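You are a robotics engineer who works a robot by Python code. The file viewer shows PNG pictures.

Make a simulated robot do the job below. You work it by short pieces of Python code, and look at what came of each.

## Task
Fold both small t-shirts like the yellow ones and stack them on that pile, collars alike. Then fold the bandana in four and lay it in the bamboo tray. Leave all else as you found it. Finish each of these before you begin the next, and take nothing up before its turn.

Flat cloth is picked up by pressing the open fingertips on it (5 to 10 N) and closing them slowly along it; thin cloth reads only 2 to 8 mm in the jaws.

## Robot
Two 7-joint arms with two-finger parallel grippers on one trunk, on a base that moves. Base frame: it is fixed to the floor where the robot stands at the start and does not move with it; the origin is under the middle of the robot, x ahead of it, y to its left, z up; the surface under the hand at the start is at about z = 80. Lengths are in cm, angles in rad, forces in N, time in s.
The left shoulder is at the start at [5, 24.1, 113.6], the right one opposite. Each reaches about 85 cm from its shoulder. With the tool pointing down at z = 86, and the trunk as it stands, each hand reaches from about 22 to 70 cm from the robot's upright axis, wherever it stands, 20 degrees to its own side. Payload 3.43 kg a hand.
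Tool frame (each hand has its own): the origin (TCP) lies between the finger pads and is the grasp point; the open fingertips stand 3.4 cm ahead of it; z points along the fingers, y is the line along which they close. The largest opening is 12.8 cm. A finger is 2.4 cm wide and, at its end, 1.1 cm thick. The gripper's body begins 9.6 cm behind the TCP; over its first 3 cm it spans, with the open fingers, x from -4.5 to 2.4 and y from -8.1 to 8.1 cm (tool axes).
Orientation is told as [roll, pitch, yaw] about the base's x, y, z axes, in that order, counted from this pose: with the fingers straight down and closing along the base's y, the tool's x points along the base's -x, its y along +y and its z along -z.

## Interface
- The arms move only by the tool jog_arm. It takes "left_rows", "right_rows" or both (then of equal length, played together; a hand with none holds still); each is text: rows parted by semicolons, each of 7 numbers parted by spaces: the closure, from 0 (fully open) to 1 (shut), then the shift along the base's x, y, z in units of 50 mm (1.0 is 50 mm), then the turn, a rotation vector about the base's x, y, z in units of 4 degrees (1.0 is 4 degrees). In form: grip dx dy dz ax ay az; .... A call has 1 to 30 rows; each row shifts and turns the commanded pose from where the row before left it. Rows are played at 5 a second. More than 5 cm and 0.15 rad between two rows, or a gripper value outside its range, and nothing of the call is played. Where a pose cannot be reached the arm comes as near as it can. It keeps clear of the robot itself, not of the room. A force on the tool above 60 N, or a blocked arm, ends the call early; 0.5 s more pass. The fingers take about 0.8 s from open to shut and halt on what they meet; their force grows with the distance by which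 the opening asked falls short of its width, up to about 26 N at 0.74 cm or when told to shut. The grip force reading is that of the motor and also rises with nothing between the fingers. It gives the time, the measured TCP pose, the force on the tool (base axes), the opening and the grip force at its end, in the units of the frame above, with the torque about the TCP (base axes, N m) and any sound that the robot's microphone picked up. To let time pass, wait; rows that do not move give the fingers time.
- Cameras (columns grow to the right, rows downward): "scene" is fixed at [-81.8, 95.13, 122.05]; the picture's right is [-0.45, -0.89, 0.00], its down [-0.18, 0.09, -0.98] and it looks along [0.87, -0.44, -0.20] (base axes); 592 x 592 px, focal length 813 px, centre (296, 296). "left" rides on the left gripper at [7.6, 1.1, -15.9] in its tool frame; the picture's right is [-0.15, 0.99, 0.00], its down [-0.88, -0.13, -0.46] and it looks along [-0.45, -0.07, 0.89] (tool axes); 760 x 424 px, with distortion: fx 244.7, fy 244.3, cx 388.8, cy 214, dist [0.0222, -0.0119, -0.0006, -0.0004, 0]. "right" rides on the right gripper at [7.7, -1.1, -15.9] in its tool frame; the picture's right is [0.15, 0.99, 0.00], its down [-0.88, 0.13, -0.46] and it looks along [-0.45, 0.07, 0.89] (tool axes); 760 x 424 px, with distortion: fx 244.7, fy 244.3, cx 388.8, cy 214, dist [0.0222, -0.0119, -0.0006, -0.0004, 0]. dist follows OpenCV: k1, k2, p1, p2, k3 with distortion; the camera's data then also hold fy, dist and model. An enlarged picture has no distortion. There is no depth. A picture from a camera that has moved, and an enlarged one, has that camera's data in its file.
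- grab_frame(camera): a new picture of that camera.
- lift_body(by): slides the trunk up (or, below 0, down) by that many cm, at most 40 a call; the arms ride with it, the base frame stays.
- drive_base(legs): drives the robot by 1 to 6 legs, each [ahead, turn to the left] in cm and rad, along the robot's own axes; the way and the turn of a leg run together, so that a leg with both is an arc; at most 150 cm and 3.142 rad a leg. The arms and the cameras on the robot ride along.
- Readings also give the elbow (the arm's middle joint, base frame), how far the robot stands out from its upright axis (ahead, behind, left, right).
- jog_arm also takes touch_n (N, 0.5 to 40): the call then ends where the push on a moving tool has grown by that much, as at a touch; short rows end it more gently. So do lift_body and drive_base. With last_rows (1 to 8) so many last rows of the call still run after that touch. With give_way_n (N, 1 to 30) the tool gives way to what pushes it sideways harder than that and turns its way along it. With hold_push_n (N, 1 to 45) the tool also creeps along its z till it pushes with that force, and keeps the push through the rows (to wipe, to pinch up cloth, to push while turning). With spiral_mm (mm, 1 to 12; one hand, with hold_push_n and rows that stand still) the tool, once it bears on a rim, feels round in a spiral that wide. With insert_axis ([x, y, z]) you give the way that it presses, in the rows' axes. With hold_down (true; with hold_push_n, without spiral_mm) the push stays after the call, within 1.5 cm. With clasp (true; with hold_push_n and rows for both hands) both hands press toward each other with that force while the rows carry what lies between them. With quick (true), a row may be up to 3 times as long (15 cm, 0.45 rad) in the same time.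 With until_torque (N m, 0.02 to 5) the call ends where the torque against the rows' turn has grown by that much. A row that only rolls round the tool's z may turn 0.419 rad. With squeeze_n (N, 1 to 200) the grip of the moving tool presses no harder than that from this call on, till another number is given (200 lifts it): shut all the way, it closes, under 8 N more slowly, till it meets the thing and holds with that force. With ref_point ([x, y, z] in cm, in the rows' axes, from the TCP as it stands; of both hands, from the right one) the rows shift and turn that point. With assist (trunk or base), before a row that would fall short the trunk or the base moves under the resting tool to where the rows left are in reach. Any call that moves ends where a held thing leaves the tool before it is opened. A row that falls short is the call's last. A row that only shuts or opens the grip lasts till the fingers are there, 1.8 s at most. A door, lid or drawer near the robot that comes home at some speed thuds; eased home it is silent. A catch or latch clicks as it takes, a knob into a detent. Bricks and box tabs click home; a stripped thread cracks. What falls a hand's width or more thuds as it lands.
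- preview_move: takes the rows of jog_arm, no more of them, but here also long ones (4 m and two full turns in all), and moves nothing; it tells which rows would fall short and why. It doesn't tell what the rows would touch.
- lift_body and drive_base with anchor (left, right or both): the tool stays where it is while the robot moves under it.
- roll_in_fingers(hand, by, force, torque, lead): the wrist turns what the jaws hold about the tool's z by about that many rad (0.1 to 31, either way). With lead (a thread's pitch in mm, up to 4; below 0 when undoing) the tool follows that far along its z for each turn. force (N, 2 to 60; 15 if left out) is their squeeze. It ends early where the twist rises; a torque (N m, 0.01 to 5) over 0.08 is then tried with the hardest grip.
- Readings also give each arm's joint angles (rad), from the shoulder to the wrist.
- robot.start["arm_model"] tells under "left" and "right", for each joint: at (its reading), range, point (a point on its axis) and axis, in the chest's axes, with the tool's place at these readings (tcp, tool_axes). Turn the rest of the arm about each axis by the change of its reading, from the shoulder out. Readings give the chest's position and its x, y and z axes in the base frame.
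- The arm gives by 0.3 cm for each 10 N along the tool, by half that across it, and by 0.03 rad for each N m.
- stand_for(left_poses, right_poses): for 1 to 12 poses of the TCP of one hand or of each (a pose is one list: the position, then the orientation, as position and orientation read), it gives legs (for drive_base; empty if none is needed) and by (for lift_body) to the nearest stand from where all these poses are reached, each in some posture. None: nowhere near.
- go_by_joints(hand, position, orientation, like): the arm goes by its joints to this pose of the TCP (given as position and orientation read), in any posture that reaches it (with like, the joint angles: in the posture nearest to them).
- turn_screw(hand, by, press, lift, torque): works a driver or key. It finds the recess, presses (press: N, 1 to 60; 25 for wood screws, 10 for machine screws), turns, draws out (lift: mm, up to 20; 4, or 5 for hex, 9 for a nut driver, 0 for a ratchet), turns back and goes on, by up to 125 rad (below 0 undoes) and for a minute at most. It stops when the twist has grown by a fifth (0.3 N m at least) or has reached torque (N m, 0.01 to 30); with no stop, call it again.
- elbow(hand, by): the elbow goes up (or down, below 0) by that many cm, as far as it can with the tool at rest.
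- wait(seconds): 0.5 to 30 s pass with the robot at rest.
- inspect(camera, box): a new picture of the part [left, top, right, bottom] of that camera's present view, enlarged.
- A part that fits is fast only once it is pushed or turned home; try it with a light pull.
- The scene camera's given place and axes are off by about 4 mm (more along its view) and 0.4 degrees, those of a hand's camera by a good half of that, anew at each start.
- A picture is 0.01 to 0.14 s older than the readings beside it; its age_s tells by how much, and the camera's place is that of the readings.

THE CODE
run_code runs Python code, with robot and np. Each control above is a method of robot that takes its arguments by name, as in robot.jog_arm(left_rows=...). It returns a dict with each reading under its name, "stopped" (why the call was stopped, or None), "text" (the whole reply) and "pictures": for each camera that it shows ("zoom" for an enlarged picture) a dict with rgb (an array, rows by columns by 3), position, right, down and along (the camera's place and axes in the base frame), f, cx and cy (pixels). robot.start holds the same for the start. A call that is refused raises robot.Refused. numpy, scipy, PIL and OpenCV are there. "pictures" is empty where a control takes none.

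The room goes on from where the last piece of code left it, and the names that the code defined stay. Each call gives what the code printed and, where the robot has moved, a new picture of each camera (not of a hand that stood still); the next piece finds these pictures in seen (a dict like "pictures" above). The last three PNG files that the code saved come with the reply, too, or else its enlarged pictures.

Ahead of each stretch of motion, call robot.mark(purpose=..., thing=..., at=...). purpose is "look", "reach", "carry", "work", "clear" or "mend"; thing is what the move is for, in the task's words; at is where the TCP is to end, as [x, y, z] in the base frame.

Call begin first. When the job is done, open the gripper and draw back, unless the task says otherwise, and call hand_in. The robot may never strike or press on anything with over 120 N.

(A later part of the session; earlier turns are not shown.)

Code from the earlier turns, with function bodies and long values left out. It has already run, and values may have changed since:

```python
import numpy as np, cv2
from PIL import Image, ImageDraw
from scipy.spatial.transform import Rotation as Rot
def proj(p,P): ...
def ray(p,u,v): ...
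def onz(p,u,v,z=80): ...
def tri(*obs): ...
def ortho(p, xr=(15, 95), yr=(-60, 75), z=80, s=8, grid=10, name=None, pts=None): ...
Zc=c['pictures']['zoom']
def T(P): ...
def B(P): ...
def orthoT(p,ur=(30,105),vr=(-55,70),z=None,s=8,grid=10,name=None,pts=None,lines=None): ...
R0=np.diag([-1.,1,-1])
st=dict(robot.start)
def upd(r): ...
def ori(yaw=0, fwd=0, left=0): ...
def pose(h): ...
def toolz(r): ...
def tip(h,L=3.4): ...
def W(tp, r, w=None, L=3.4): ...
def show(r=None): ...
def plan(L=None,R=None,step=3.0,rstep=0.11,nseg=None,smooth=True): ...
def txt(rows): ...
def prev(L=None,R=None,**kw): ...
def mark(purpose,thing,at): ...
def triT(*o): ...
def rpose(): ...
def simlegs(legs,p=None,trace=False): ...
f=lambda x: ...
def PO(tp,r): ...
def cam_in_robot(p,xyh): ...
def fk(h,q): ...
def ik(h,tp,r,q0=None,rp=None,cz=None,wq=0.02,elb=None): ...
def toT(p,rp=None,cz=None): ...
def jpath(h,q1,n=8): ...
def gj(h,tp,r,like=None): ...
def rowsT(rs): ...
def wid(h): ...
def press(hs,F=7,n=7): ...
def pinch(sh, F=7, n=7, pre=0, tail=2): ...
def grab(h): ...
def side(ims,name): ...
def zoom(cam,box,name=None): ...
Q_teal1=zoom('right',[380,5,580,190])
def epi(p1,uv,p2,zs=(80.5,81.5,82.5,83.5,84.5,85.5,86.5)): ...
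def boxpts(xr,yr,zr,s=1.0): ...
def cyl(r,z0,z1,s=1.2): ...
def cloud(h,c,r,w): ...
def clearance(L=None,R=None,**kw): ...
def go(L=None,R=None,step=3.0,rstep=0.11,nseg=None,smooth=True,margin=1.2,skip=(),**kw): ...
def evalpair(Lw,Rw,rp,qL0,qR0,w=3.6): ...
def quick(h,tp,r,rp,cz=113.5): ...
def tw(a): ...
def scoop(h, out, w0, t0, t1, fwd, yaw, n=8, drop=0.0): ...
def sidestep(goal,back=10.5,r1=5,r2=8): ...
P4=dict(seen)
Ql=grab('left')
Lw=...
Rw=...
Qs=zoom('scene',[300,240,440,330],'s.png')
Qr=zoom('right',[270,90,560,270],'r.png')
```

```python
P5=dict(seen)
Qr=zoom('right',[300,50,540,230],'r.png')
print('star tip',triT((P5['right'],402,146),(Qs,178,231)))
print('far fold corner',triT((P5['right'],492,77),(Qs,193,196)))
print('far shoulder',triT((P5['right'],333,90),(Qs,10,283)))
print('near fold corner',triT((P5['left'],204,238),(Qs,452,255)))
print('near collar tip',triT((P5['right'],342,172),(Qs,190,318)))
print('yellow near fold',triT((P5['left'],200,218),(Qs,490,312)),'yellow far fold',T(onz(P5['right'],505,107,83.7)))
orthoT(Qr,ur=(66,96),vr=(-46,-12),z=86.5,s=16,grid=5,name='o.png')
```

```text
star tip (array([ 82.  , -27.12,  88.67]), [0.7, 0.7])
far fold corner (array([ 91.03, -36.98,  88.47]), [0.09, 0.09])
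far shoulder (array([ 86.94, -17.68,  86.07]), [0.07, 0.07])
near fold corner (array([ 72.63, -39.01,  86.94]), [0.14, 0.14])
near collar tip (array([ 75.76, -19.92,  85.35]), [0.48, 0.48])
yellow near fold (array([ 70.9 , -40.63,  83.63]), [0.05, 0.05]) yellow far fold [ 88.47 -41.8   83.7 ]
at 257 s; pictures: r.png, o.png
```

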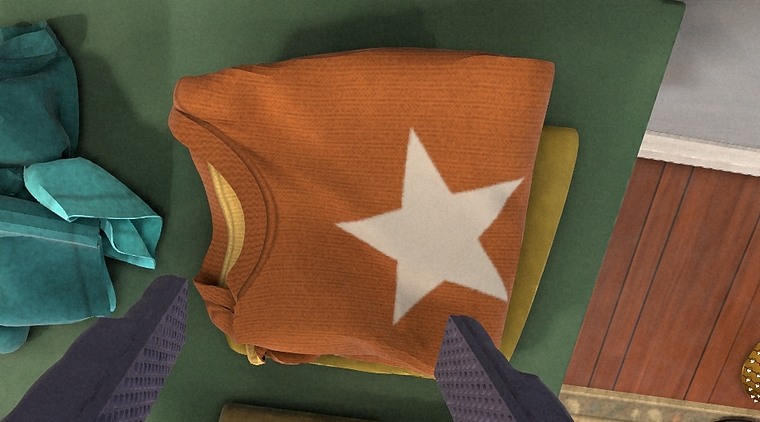

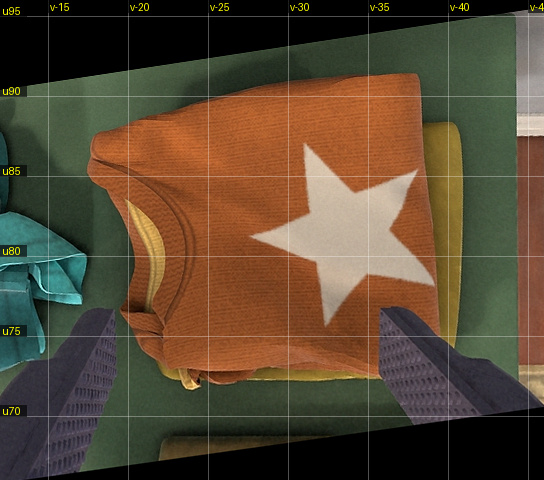

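```python
mark('mend','folded small t-shirt, square it on the pile',[86.4,-40.6,86.8])
o_=ori(-180,14,0)
r=go(R=[([86,-36.5,92],o_,4.6),([87.6,-37.4,86.2],o_,4.6)],step=2.5)
r=pinch({'right':(0,0.6)},F=None,n=5);show()
if st['right_width']>0.12:
    r=go(R=[([86.0,-40.0,86.5],ori(-186,14,0))],step=0.8);show()
Qs=zoom('scene',[300,240,440,330],'s.png')
Qr=grab('right')
```

```text
clearance {'r-wall': (3.5, 9)}
left tip [62.   -7.97 99.01] z [ 0.14 -0.   -0.99] y [ 0.  1. -0.] w 6.05 gf 0.0 F [-0.17  1.2  -0.6 ] j [ 1.89  0.75 -1.53  2.04 -1.38  1.66 -1.83]
right tip [ 87.57 -36.85  86.17] z [ 0.23 -0.   -0.97] y [-0. -1. -0.] w 0.46 gf 21.4 F [ 2.18 -6.47 -0.1 ] j [ 1.57  0.25 -1.62  0.91 -1.69  1.34  0.67]
t 261.4 robot [ 20.68 -23.22] -0.013 chest z 113.65 stopped None
clearance {'r-wall': (3.6, 0)}
left tip [62.   -7.96 99.01] z [ 0.14 -0.   -0.99] y [ 0.  1. -0.] w 6.05 gf 0.1 F [ 0.14  1.21 -0.8 ] j [ 1.89  0.75 -1.53  2.04 -1.38  1.66 -1.83]
right tip [ 85.97 -39.95  86.48] z [ 0.24 -0.   -0.97] y [-0.1  -0.99 -0.02] w 0.46 gf 22.5 F [ 4.27 -4.67 -0.7 ] j [ 1.58  0.39 -1.62  1.09 -1.7   1.34  0.81]
t 262.8 robot [ 20.68 -23.22] -0.013 chest z 113.65 stopped None
at 263 s; pictures: scene, right, s.png
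```

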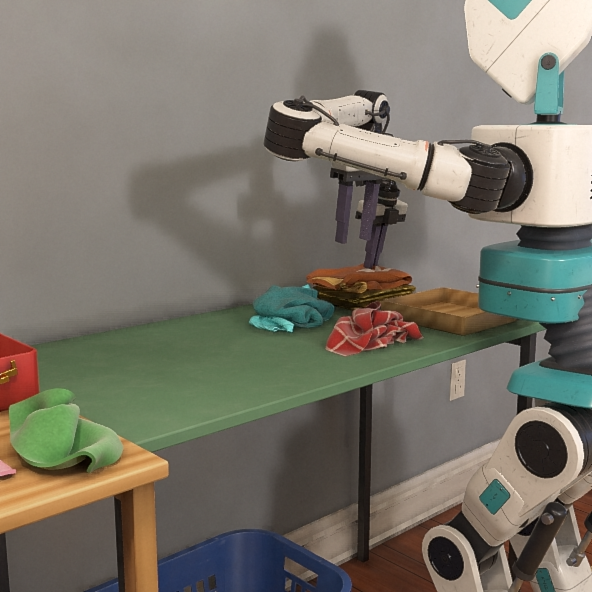

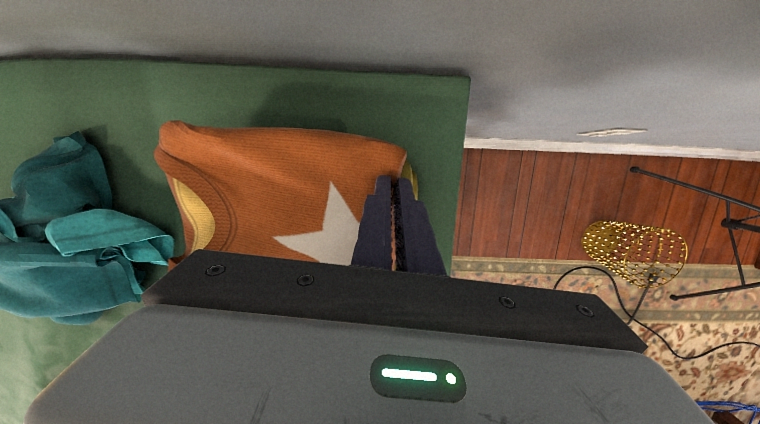

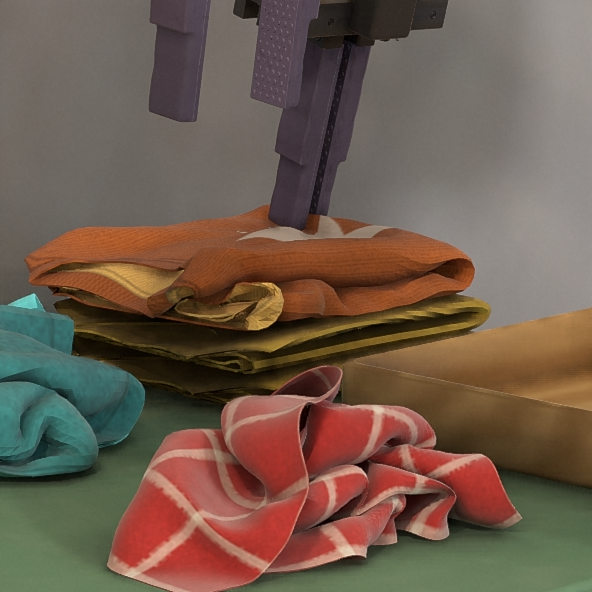

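```python
mark('clear','folded small t-shirt on the pile',[78,-22,101])
r=go(R=[([86.0,-40.3,86.8],None,2.8),([84.5,-39,93],ori(-184,12),4),([77,-24,101],ori(-180,2),10)],nseg=[3,0,0]);show()
P6=dict(right=grab('right'),left=grab('left'))
Qs=zoom('scene',[240,240,430,350],'s.png')
orthoT(P6['right'],ur=(62,98),vr=(-48,12),z=86,s=15,grid=5,name='o.png')
Qt1=zoom('right',[170,50,350,220],'t1.png')
```

```text
left tip [62.   -7.98 99.01] z [ 0.14 -0.   -0.99] y [ 0.  1. -0.] w 6.05 gf 0.0 F [-0.28  0.81 -1.  ] j [ 1.89  0.75 -1.53  2.04 -1.38  1.66 -1.83]
right tip [ 77.03 -23.97 101.02] z [ 0.03 -0.   -1.  ] y [-0.01 -1.    0.  ] w 9.95 gf 0.1 F [ 2.97 -5.55 -0.5 ] j [ 1.82 -0.02 -1.5   0.84 -1.46  1.76  0.86]
t 266.4 robot [ 20.68 -23.22] -0.013 chest z 113.65 stopped None
at 266 s; pictures: scene, right, s.png, o.png, t1.png
```

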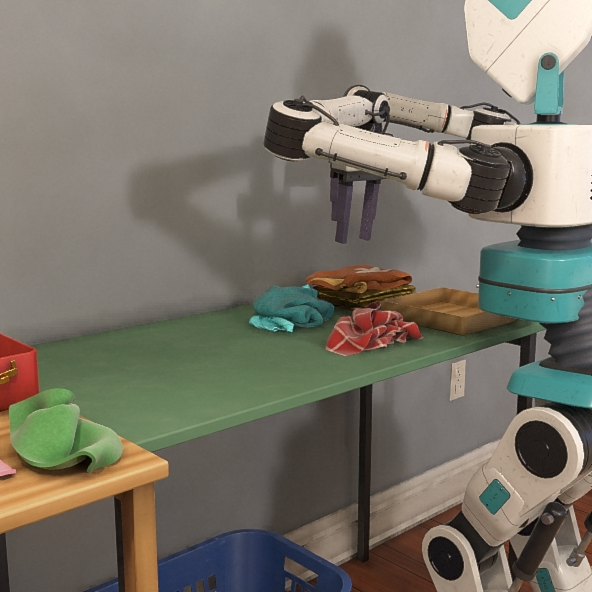

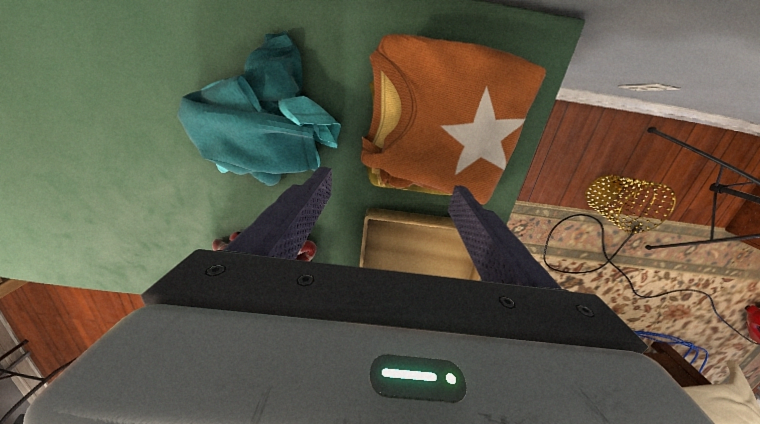

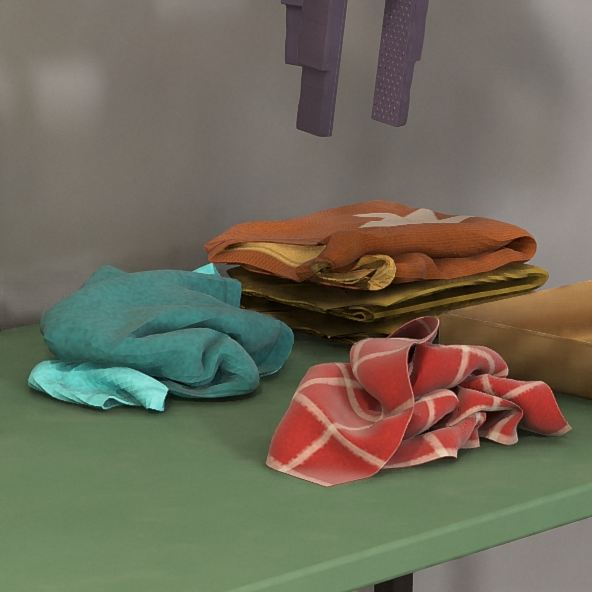

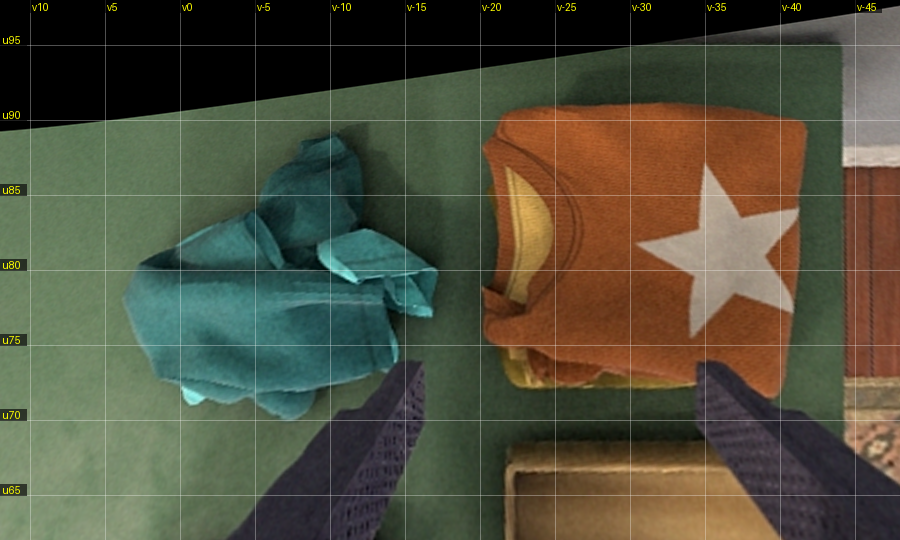

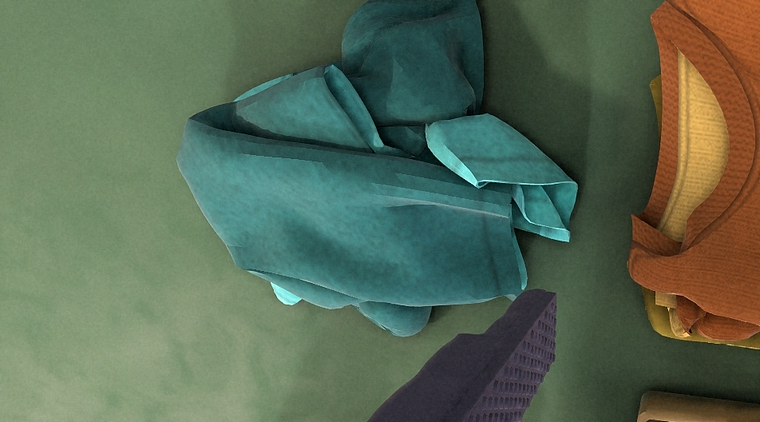

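```python
Qt2=zoom('left',[345,145,495,270],'t2.png')
Qt3=zoom('right',[262,80,352,160],'t3.png')
Image.fromarray(Q_teal1['rgb']).save('t4.png')
```

```text
at 266 s; pictures: t2.png, t3.png, t4.png
```

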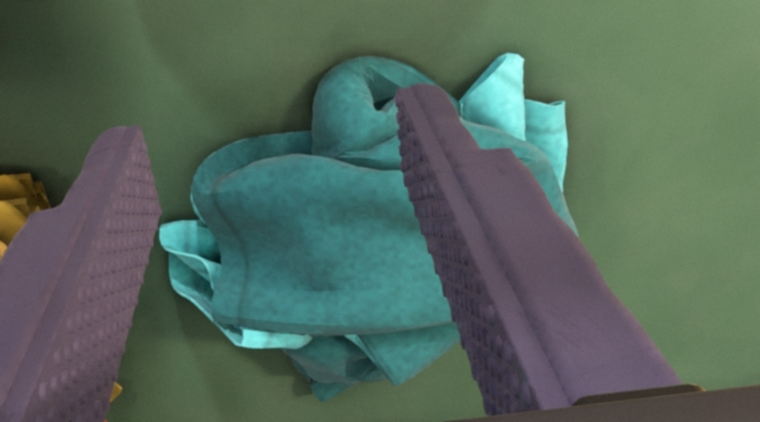

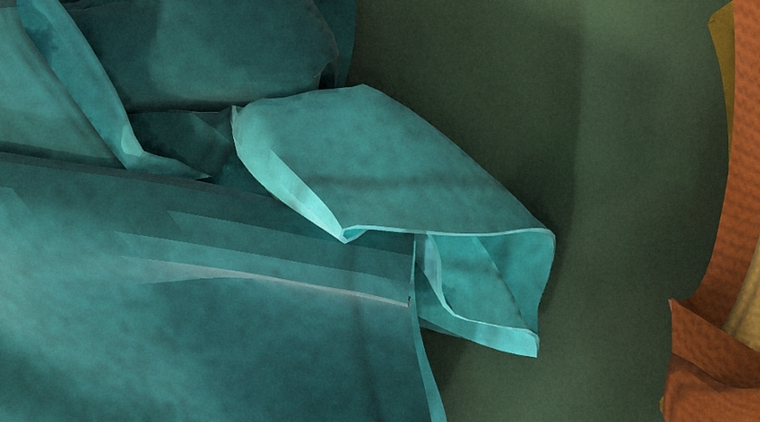

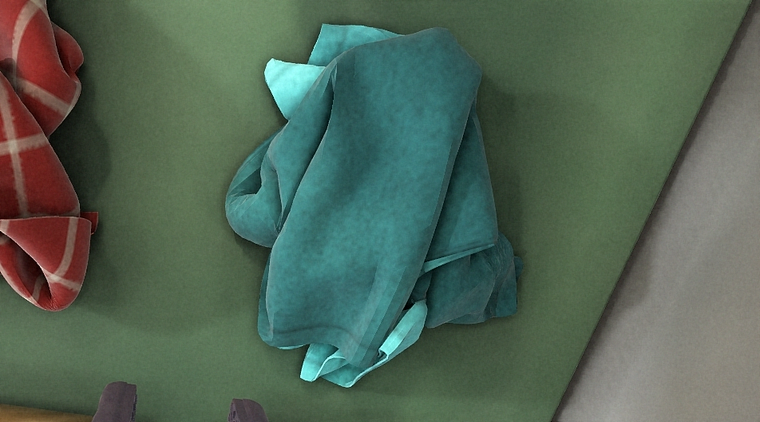

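```python
print('hem corner',triT((Qt3,410,303),(Qt2,213,316)),triT((Qt3,410,303),(Zc,457,208)))
print('cuff corner',triT((Qt3,345,238),(Qt2,241,344)),triT((Qt3,345,238),(Zc,403,176)))
print('cuff left end',triT((Qt3,235,108),(Qt2,308,340)))
epi(Qt3,(200,272),Qt2,zs=(85,86,87,88))
Qt4=zoom('left',[378,220,428,260],'t2.png')
```

```text
hem corner (array([ 77.85, -13.38,  85.97]), [0.15, 0.15]) (array([ 77.78, -13.54,  85.97]), [0.02, 0.02])
cuff corner (array([ 79.28, -12.1 ,  86.75]), [0.03, 0.03]) (array([ 79.35, -12.23,  87.17]), [0.03, 0.03])
cuff left end (array([81.67, -8.81, 84.56]), [0.1, 0.1])
  z 85 [77.64 -7.8 ] [320. 285.]
  z 86 [77.82 -8.22] [313. 302.]
  z 87 [78.   -8.65] [306. 319.]
  z 88 [78.17 -9.07] [299. 337.]
at 266 s; pictures: t2.png
```

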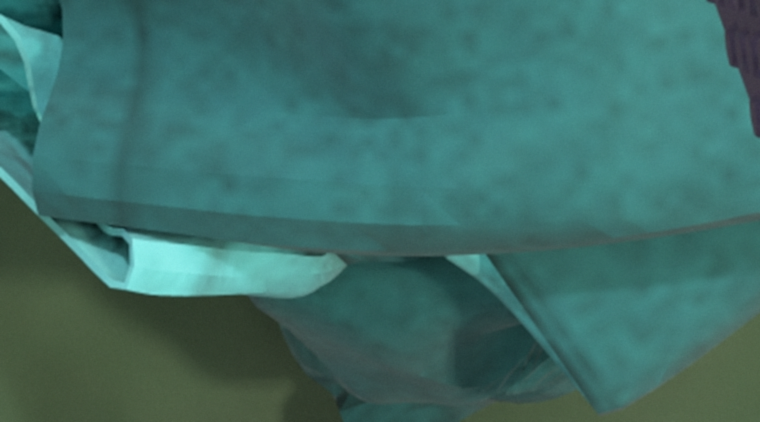

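```python
Qt5=zoom('right',[205,25,315,125],'t5.png')
Qt6=zoom('left',[385,225,465,272],'t6.png')
print(triT((Qt1,335,66),(Qt2,396,383),(Q_teal1,497,243)))
```

```text
(array([84.12, -4.62, 86.08]), [0.39, 0.08, 0.42])
at 266 s; pictures: t5.png, t6.png
```

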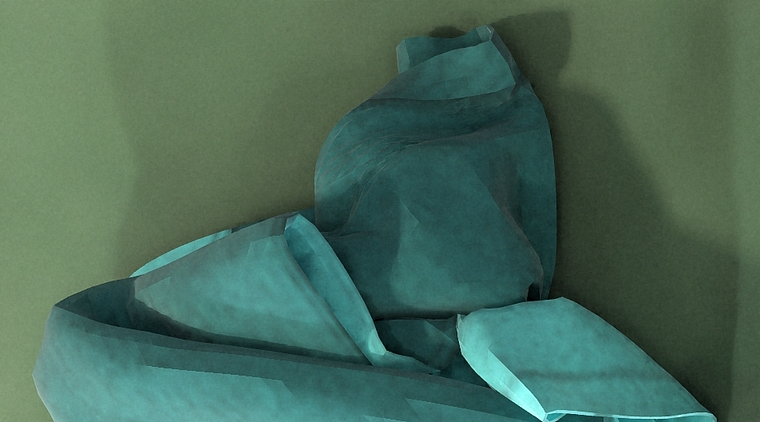

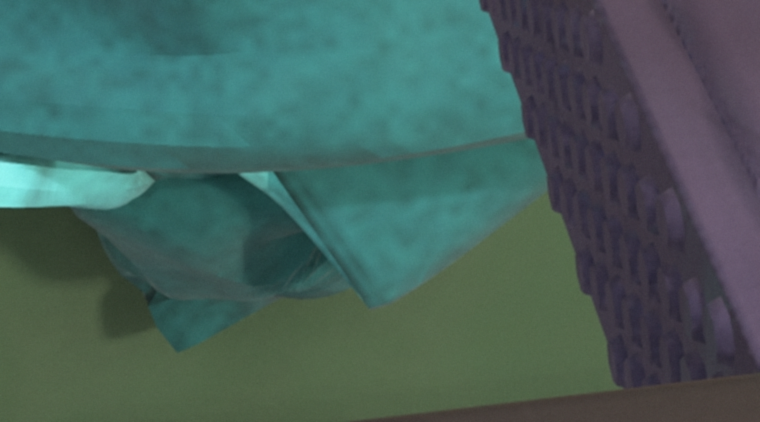

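```python
def lean(yaw,deg,top):
    # top of the hand leaned by deg toward the horizontal direction top=(du,dv)
    t=np.array([top[0],top[1],0.]);t/=np.linalg.norm(t)
    return Rot.from_rotvec(np.radians(deg)*np.cross([0,0,1.],t))*ori(yaw)
oL2=lean(120,22,(-0.5,0.87));oR2=lean(-90,24,(0,-1))
gL=np.array([82.9,-3.3,84.4]);gR=np.array([77.2,-10.0,84.9])
mark('reach','crumpled small t-shirt, both hem corners',gL-4*toolz(oL2))
Lw=[([73,4,96],lean(70,18,(-0.7,0.7)),4.4),(gL-4*toolz(oL2),oL2,4.2)]
Rw=[([76,-19,96],lean(-125,14,(0,-1)),4),(gR-4*toolz(oR2),oR2,3.0)]
r=go(Lw,Rw,rstep=0.14);show()
Ql=zoom('left',[310,110,480,250],'l.png');Qr=zoom('right',[310,110,480,250],'r.png')
```

```text
left tip [82.15 -1.98 88.11] z [ 0.19 -0.33 -0.93] y [-0.86 -0.51  0.01] w 4.24 gf 0.0 F [-0.86 -2.98  0.4 ] j [ 1.59  0.75 -1.61  1.28 -1.35  1.21 -0.54]
right tip [ 77.25 -11.63  88.58] z [-0.    0.41 -0.91] y [ 1.  0. -0.] w 3.11 gf 0.0 F [ 2.36 -4.43 -0.4 ] j [ 1.49 -0.04 -1.41  0.85 -1.46  1.32 -0.73]
t 270.1 robot [ 20.67 -23.21] -0.013 chest z 113.54 stopped None
at 270 s; pictures: scene, right, left, l.png, r.png
```

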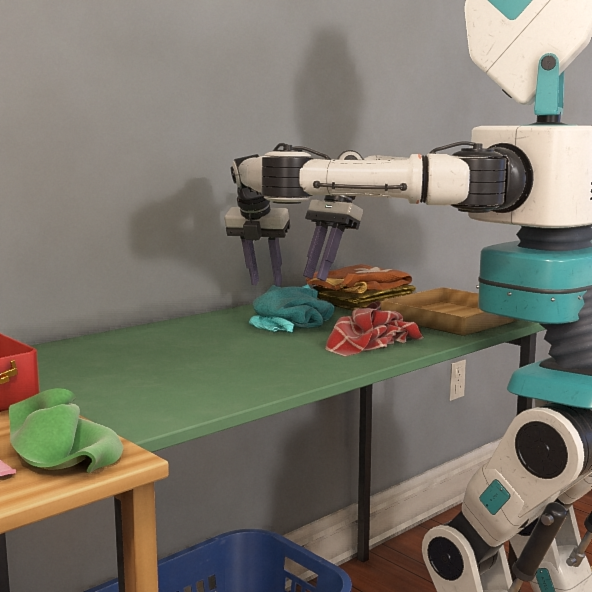

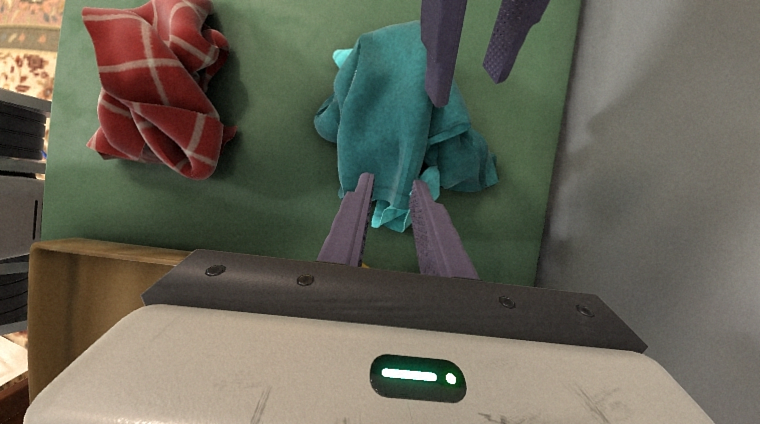

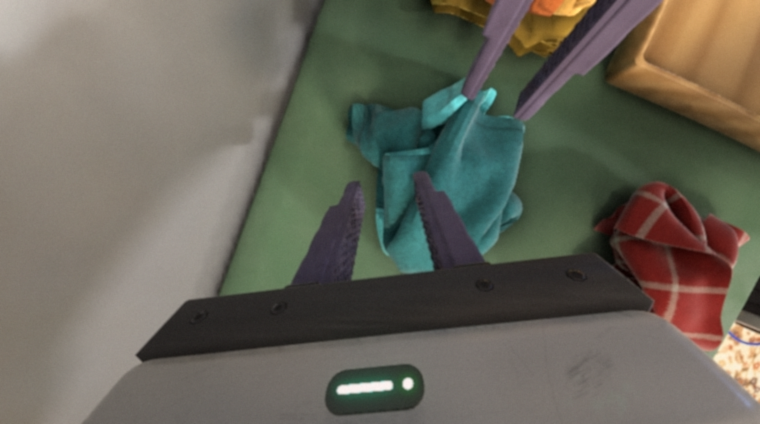

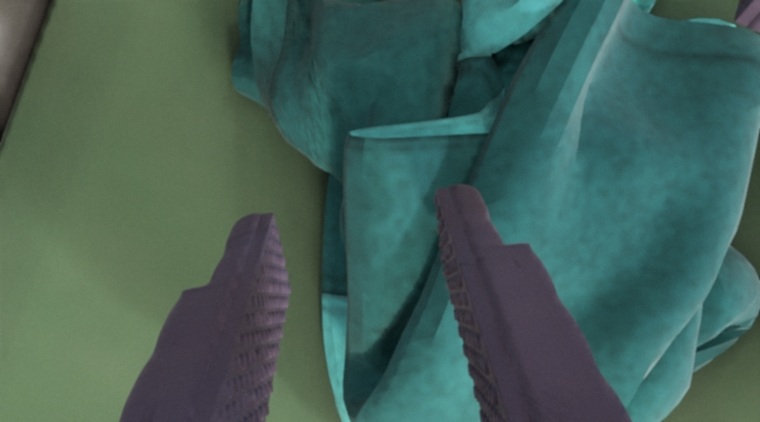

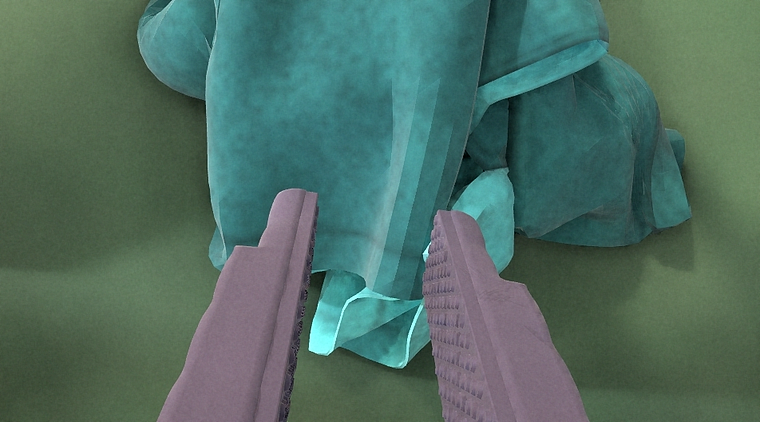

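```python
c2,e=triT((Ql,348,135),(Qr,606,43));print('c2',c2,e)
print('hem in',triT((Ql,490,130),(Qr,478,88)))
print('c1',triT((Qr,366,287),(Qt3,410,303)))
def overlay(p,Ps,name):
    I=Image.fromarray(p['rgb']).copy();D=ImageDraw.Draw(I)
    for P in Ps:
        uv=proj(p,B(np.array(P)));D.line([tuple(x) for x in uv],fill=(255,255,0),width=1)
    if name:I.save(name)
    return I
def tips(tp,r,w):
    M=r.as_matrix()@R0;out=[]
    for s in(1,-1):out.append([np.array(tp)+M@np.array([x,s*y,0]) for x,y in((-1.2,w/2),(1.2,w/2),(1.2,w/2+1.1),(-1.2,w/2+1.1),(-1.2,w/2))])
    return out
side([overlay(Ql,tips(gL,oL2,4.2)+tips(gR,oR2,3),None),],'l.png');overlay(Qr,tips(gL,oL2,4.2)+tips(gR,oR2,3),'r.png')
```

```text
c2 [83.66 -4.69 87.56] [0.0, 0.0]
hem in (array([80.06, -6.44, 87.21]), [0.07, 0.07])
c1 (array([ 77.65, -12.98,  84.42]), [0.17, 0.17])
at 270 s; pictures: l.png, r.png
```

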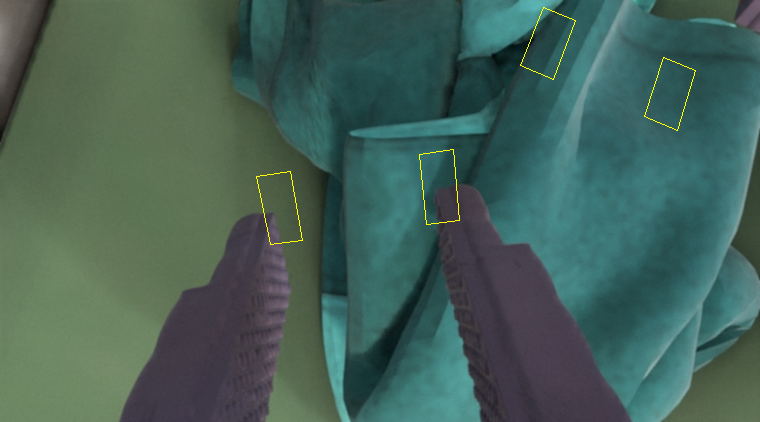

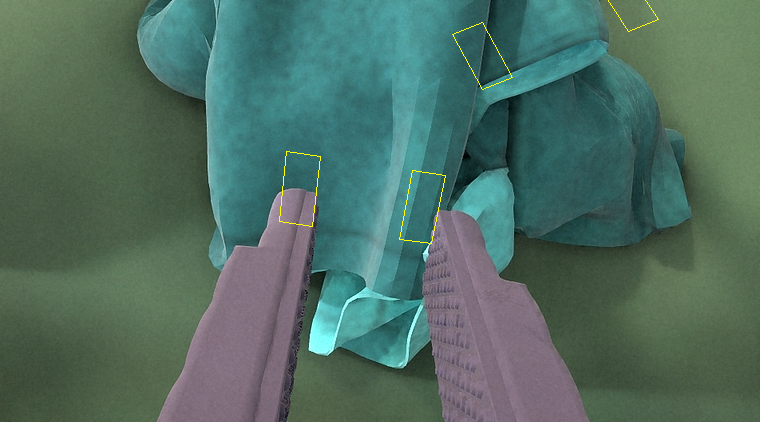

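```python
gL=np.array([83.1,-3.1,84.2]);gR=np.array([77.3,-10.3,84.3])
mark('reach','crumpled small t-shirt, both hem corners',gL)
r=go([(gL,oL2,4.0)],[(gR,oR2,3.4)],step=1.5)
Ql=zoom('left',[310,110,480,250]);Qr=zoom('right',[310,110,480,250])
r=pinch({'left':(-0.4,-0.2),'right':(0.3,0)},F=None,n=6);show()
side([Image.fromarray(x['rgb']).resize((500,278)) for x in(Ql,Qr)],'z0.png')
mark('carry','crumpled small t-shirt',[82,2,93])
r=go([([82,1,92],oL2)],[([76,-12.5,94],oR2)],step=2);show()
Qs=zoom('scene',[225,220,375,350],'s.png')
side([Image.fromarray(zoom(h,[290,60,500,260])['rgb']).resize((500,278)) for h in('left','right')],'z.png')
```

```text
clearance {'hands': (3.5, 2)}
left tip [82.77 -3.35 84.25] z [ 0.19 -0.32 -0.93] y [-0.87 -0.5  -0.  ] w 0.42 gf 26.2 F [-0.52 -3.6  -0.4 ] j [ 1.53  0.7  -1.65  1.25 -1.37  1.12 -0.55]
right tip [ 77.58 -10.32  84.3 ] z [ 0.    0.4  -0.92] y [1. 0. 0.] w 0.19 gf 25.6 F [ 1.76 -3.63 -0.3 ] j [ 1.43 -0.1  -1.44  0.75 -1.49  1.26 -0.78]
t 274.8 robot [ 20.68 -23.22] -0.013 chest z 113.79 stopped None
clearance {'hands': (3.5, 0)}
left tip [82.03  0.98 92.  ] z [ 0.19 -0.32 -0.93] y [-0.87 -0.5  -0.  ] w 0.42 gf 25.6 F [-1.08 -4.79 -0.8 ] j [ 1.65  0.8  -1.59  1.27 -1.32  1.29 -0.59]
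right tip [ 76.   -12.48  94.  ] z [-0.    0.41 -0.91] y [ 1. -0. -0.] w 0.19 gf 26.6 F [ 1.87 -3.25 -2.5 ] j [ 1.57  0.02 -1.38  0.96 -1.43  1.39 -0.65]
t 276.5 robot [ 20.68 -23.22] -0.013 chest z 113.79 stopped None
at 277 s; pictures: scene, right, left, z0.png, s.png, z.png
```

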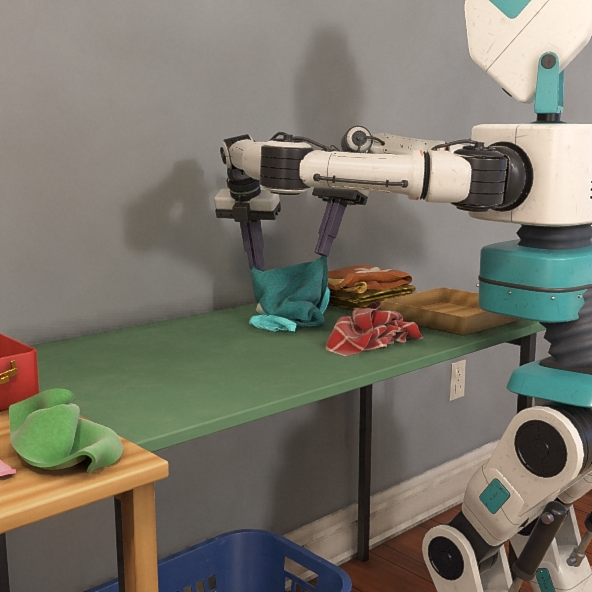

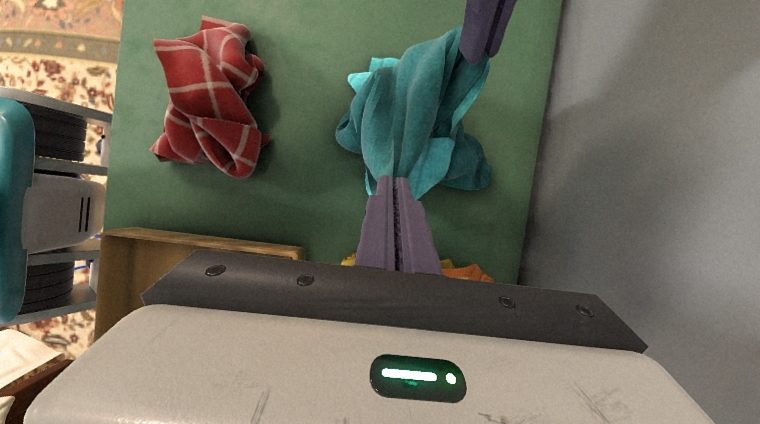

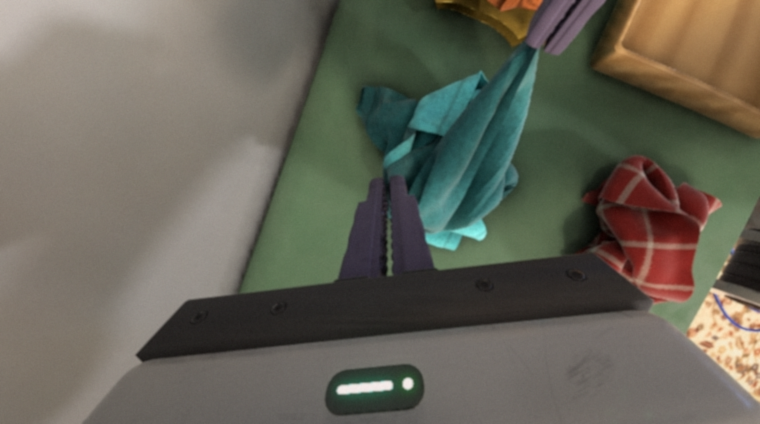

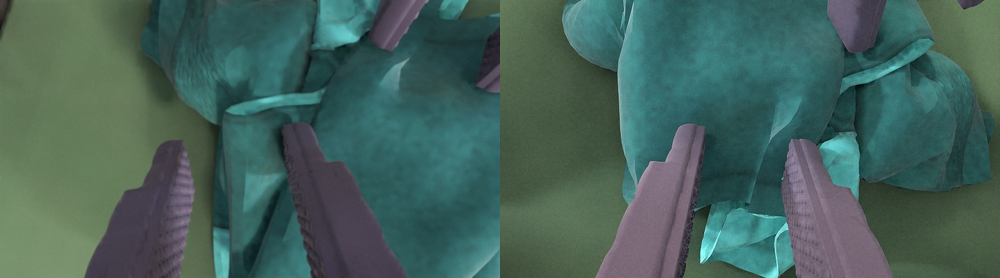

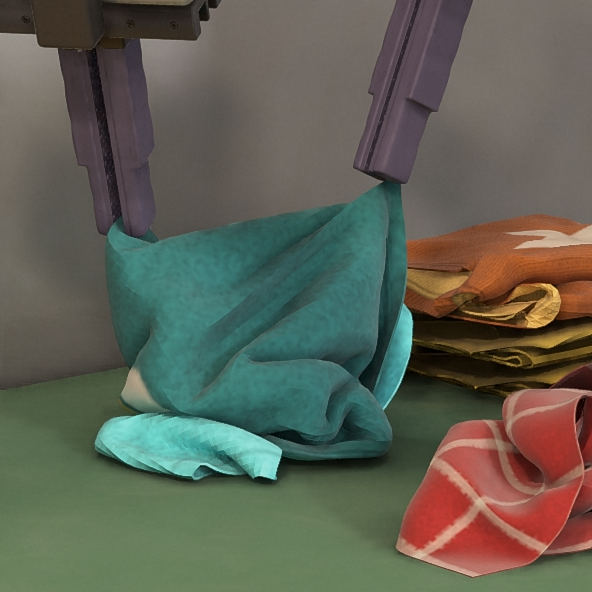

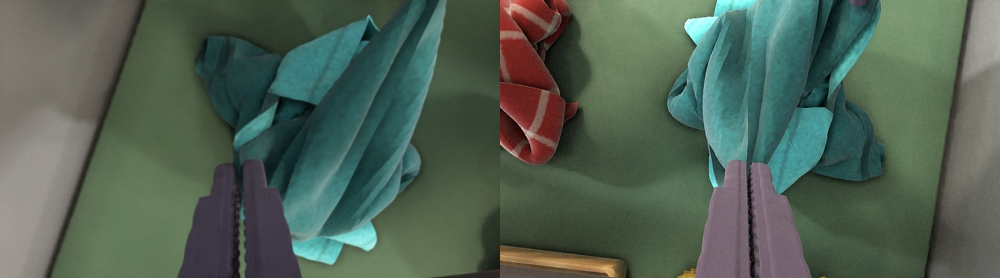

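```python
oL3=lean(105,35,(-0.6,0.8));oR3=lean(-90,35,(-0.5,-0.87))
mark('carry','crumpled small t-shirt',[76,9,113])
r=go([([79,6,103],lean(112,28,(-0.55,0.83))),([76,9,114],oL3)],[([75,-12,104],lean(-90,30,(-0.3,-0.95))),([74,-12,114],oR3)],step=3);show()
Qs=zoom('scene',[190,130,410,350],'s.png')
```

```text
left tip [ 75.9    8.81 114.03] z [ 0.34 -0.47 -0.82] y [-0.93 -0.31 -0.21] w 0.42 gf 26.2 F [-0.64 -9.39 -1.2 ] j [ 1.96  1.06 -1.39  1.32 -1.15  1.61 -0.9 ]
right tip [ 73.94 -11.72 114.03] z [ 0.28  0.5  -0.82] y [ 0.96 -0.08  0.28] w 0.19 gf 26.4 F [ 1.66  2.12 -1.7 ] j [ 1.87  0.14 -1.24  1.28 -1.47  1.4  -0.37]
t 279.0 robot [ 20.68 -23.22] -0.013 chest z 113.58 stopped None
at 280 s; pictures: scene, right, left, s.png
```

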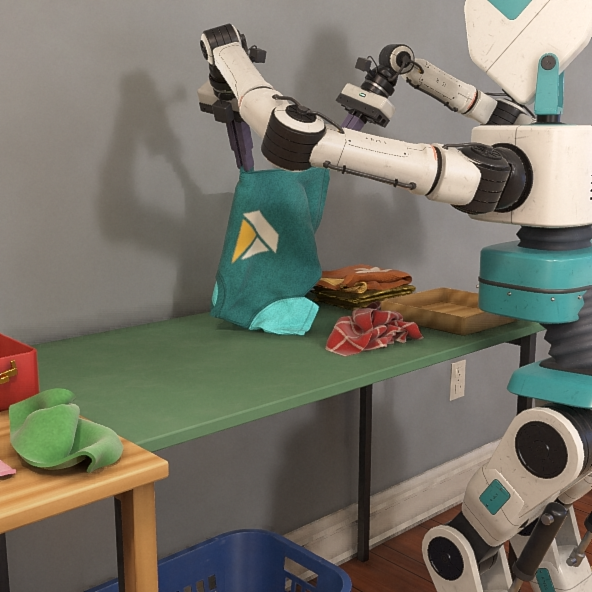

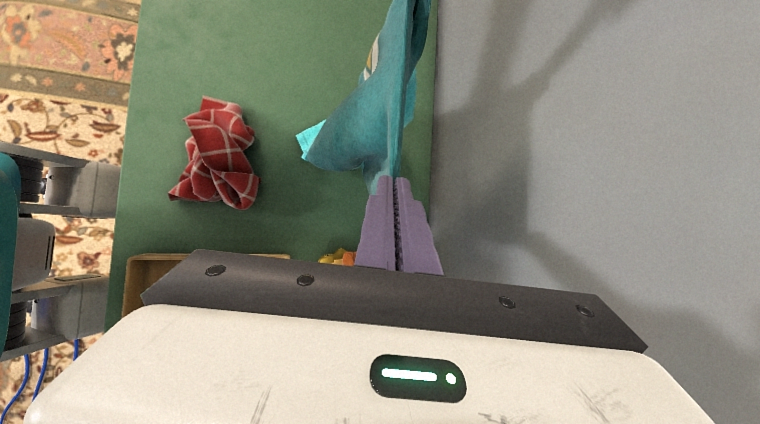

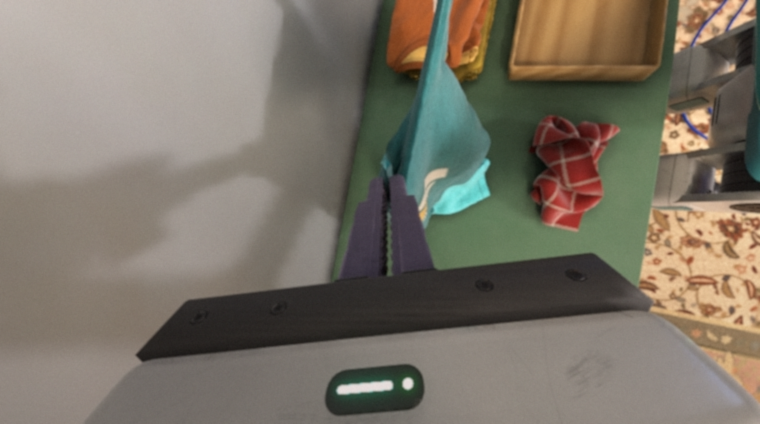

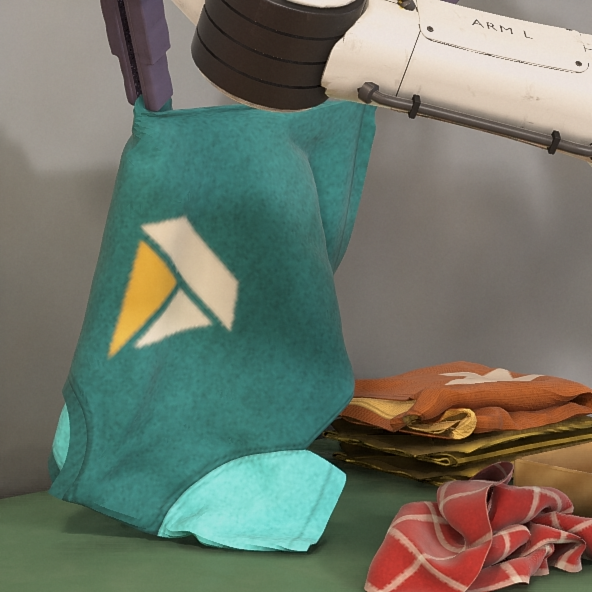

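```python
Qr=zoom('right',[330,0,470,200],'r.png')
Ql=zoom('left',[340,0,520,240],'l.png')
Qs=zoom('scene',[225,110,365,250],'s.png')
```

```text
at 281 s; pictures: r.png, l.png, s.png
```

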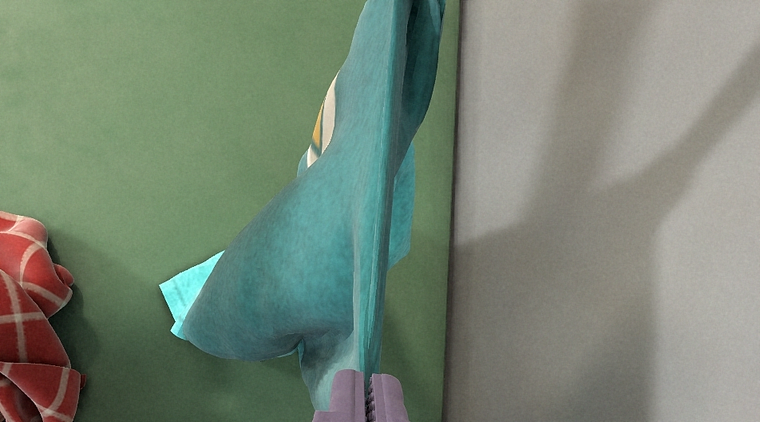

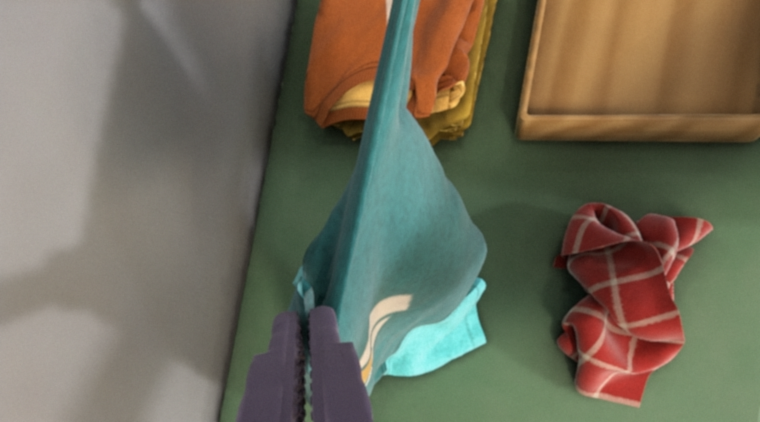

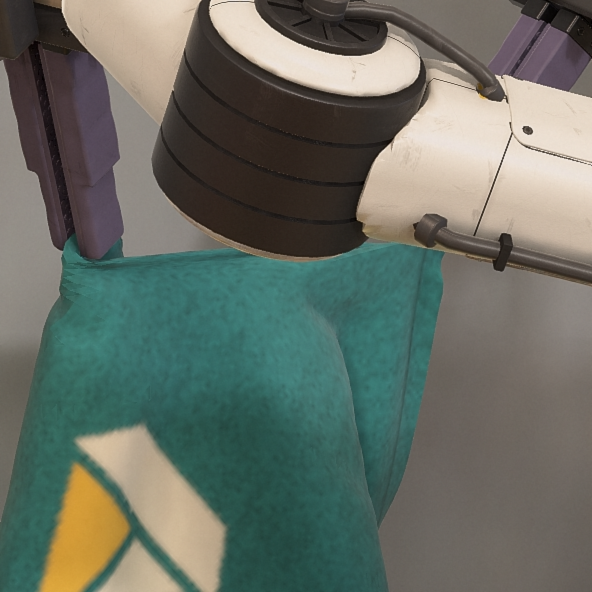

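```python
oL4=lean(100,50,(-0.45,0.89));oR4=lean(-90,52,(-0.55,-0.83))
mark('mend','crumpled small t-shirt, hang it free',[70,-6,132])
r=go([([75,10,122],lean(102,42,(-0.5,0.86))),([71,6,124],oL4),([71,4,121],oL4,0)],[([73,-8,123],lean(-90,44,(-0.5,-0.87))),([70,-6,131],oR4),([70,-6,132],oR4)],step=3)
Qs=zoom('scene',[190,40,430,350],'s0.png')
r=go(L=[([71,4,121],oL4,4),([69,12,122],lean(100,62,(-0.35,0.94)),6)],nseg=[3,0]);upd(robot.wait(seconds=1.0));show()
Qs=zoom('scene',[190,40,430,350],'s.png')
```

```text
left tip [ 68.98  11.96 121.96] z [ 0.31 -0.83 -0.46] y [-0.95 -0.26 -0.16] w 6.05 gf 0.0 F [-1.21 -3.81 -0.1 ] j [ 1.87  1.29 -1.22  1.23 -0.7   1.65 -1.09]
right tip [ 70.09  -6.28 131.98] z [ 0.44  0.65 -0.62] y [ 0.88 -0.18  0.44] w 0.19 gf 26.5 F [ 1.18 -2.74 -2.1 ] j [ 2.12  0.04 -1.1   1.16 -1.48  1.34 -0.27]
t 288.0 robot [ 20.68 -23.22] -0.013 chest z 113.49 stopped None
at 289 s; pictures: scene, right, left, s0.png, s.png
```

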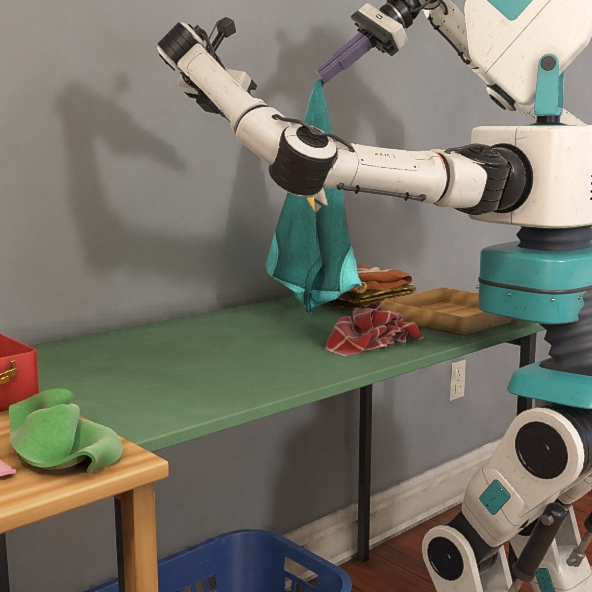

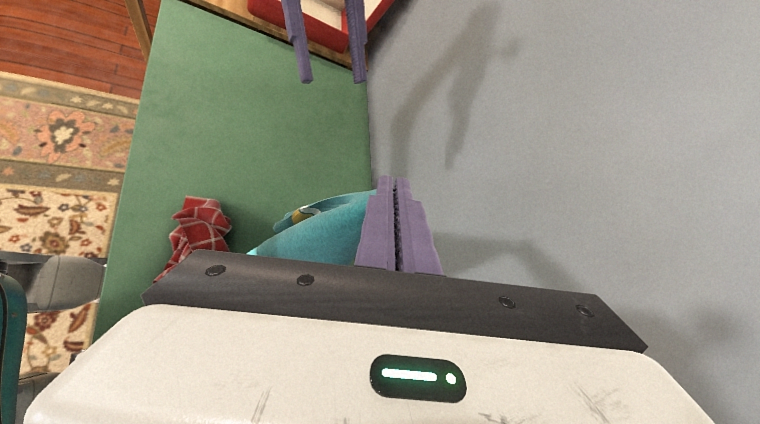

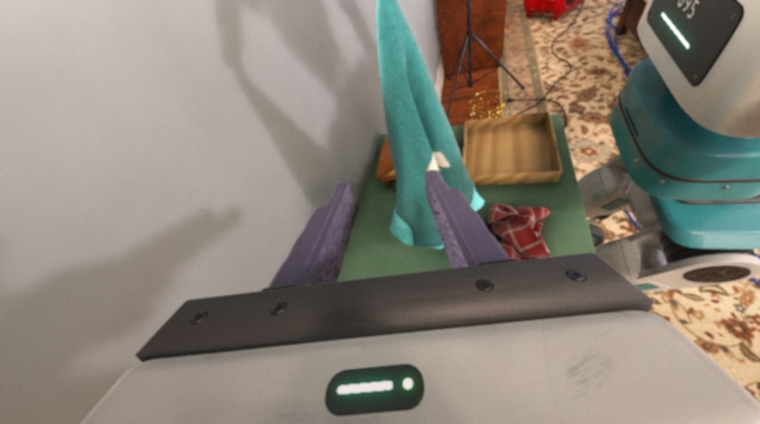

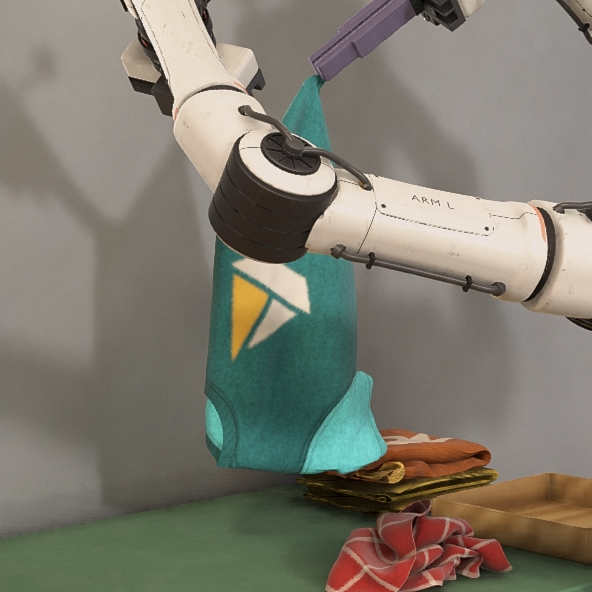

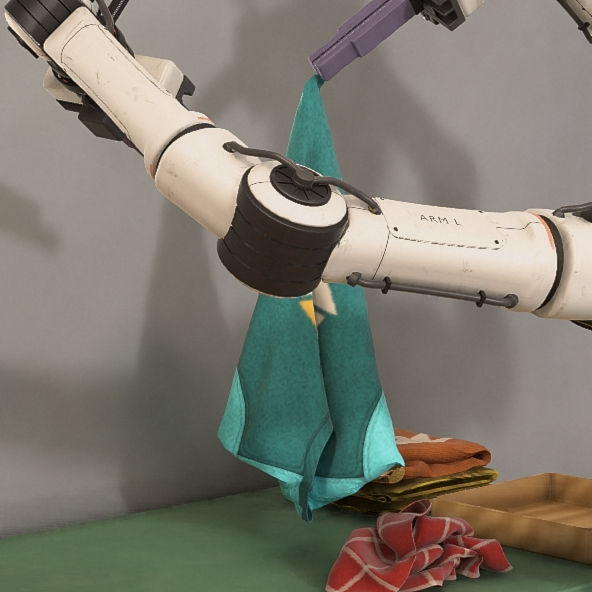

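```python
print('bottom',[T(onz(seen['scene'],308,311,z)) for z in(84,86,88)])
mark('carry','crumpled small t-shirt',[62,-22,140])
r=go([([64,8,118],lean(95,35,(-0.3,0.95)),6),([58,2,108],lean(90,10,(0,1)),6)],[([67,-11,139],lean(-70,55,(-0.7,-0.7))),([62,-22,140],lean(-45,58,(-0.8,-0.6)))],step=3);show()
legs=sidestep(np.array([21.5,28,0.0]),back=10);print(legs);print(simlegs(legs,trace=True)[::10])
```

```text
bottom [array([69.87, -3.06, 84.  ]), array([63.46,  3.1 , 86.  ]), array([57.05,  9.26, 88.  ])]
left tip [ 58.03   2.05 107.99] z [ 0.01 -0.17 -0.99] y [-1.   -0.   -0.01] w 6.05 gf 0.0 F [ 0.04 -2.72  0.7 ] j [ 2.    1.08 -1.38  1.92 -1.06  1.88 -0.57]
right tip [ 61.94 -22.03 139.98] z [ 0.68  0.51 -0.53] y [0.33 0.43 0.84] w 0.19 gf 26.1 F [ 0.79 -1.58 -1.4 ] j [ 2.33  0.41 -1.    1.57 -1.48  1.59 -0.95]
t 292.7 robot [ 20.68 -23.22] -0.013 chest z 113.52 stopped None
[[-10.0, 0.0], [5.0, 1.583], [42.84, 0.0], [8.0, -1.57], [2.49, 0.0]]
[[ 20.68 -23.22  -0.01]
 [ 15.68 -23.15  -0.01]
 [ 10.68 -23.09  -0.01]
 [ 12.94 -22.18   0.78]
 [ 13.88 -19.93   1.57]
 [ 13.88   1.49   1.57]
 [ 13.89  22.91   1.57]
 [ 15.39  26.51   0.79]
 [ 18.99  28.     0.  ]
 [ 20.23  28.     0.  ]
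 [ 21.48  28.     0.  ]]
at 293 s; pictures: scene, right, left
```

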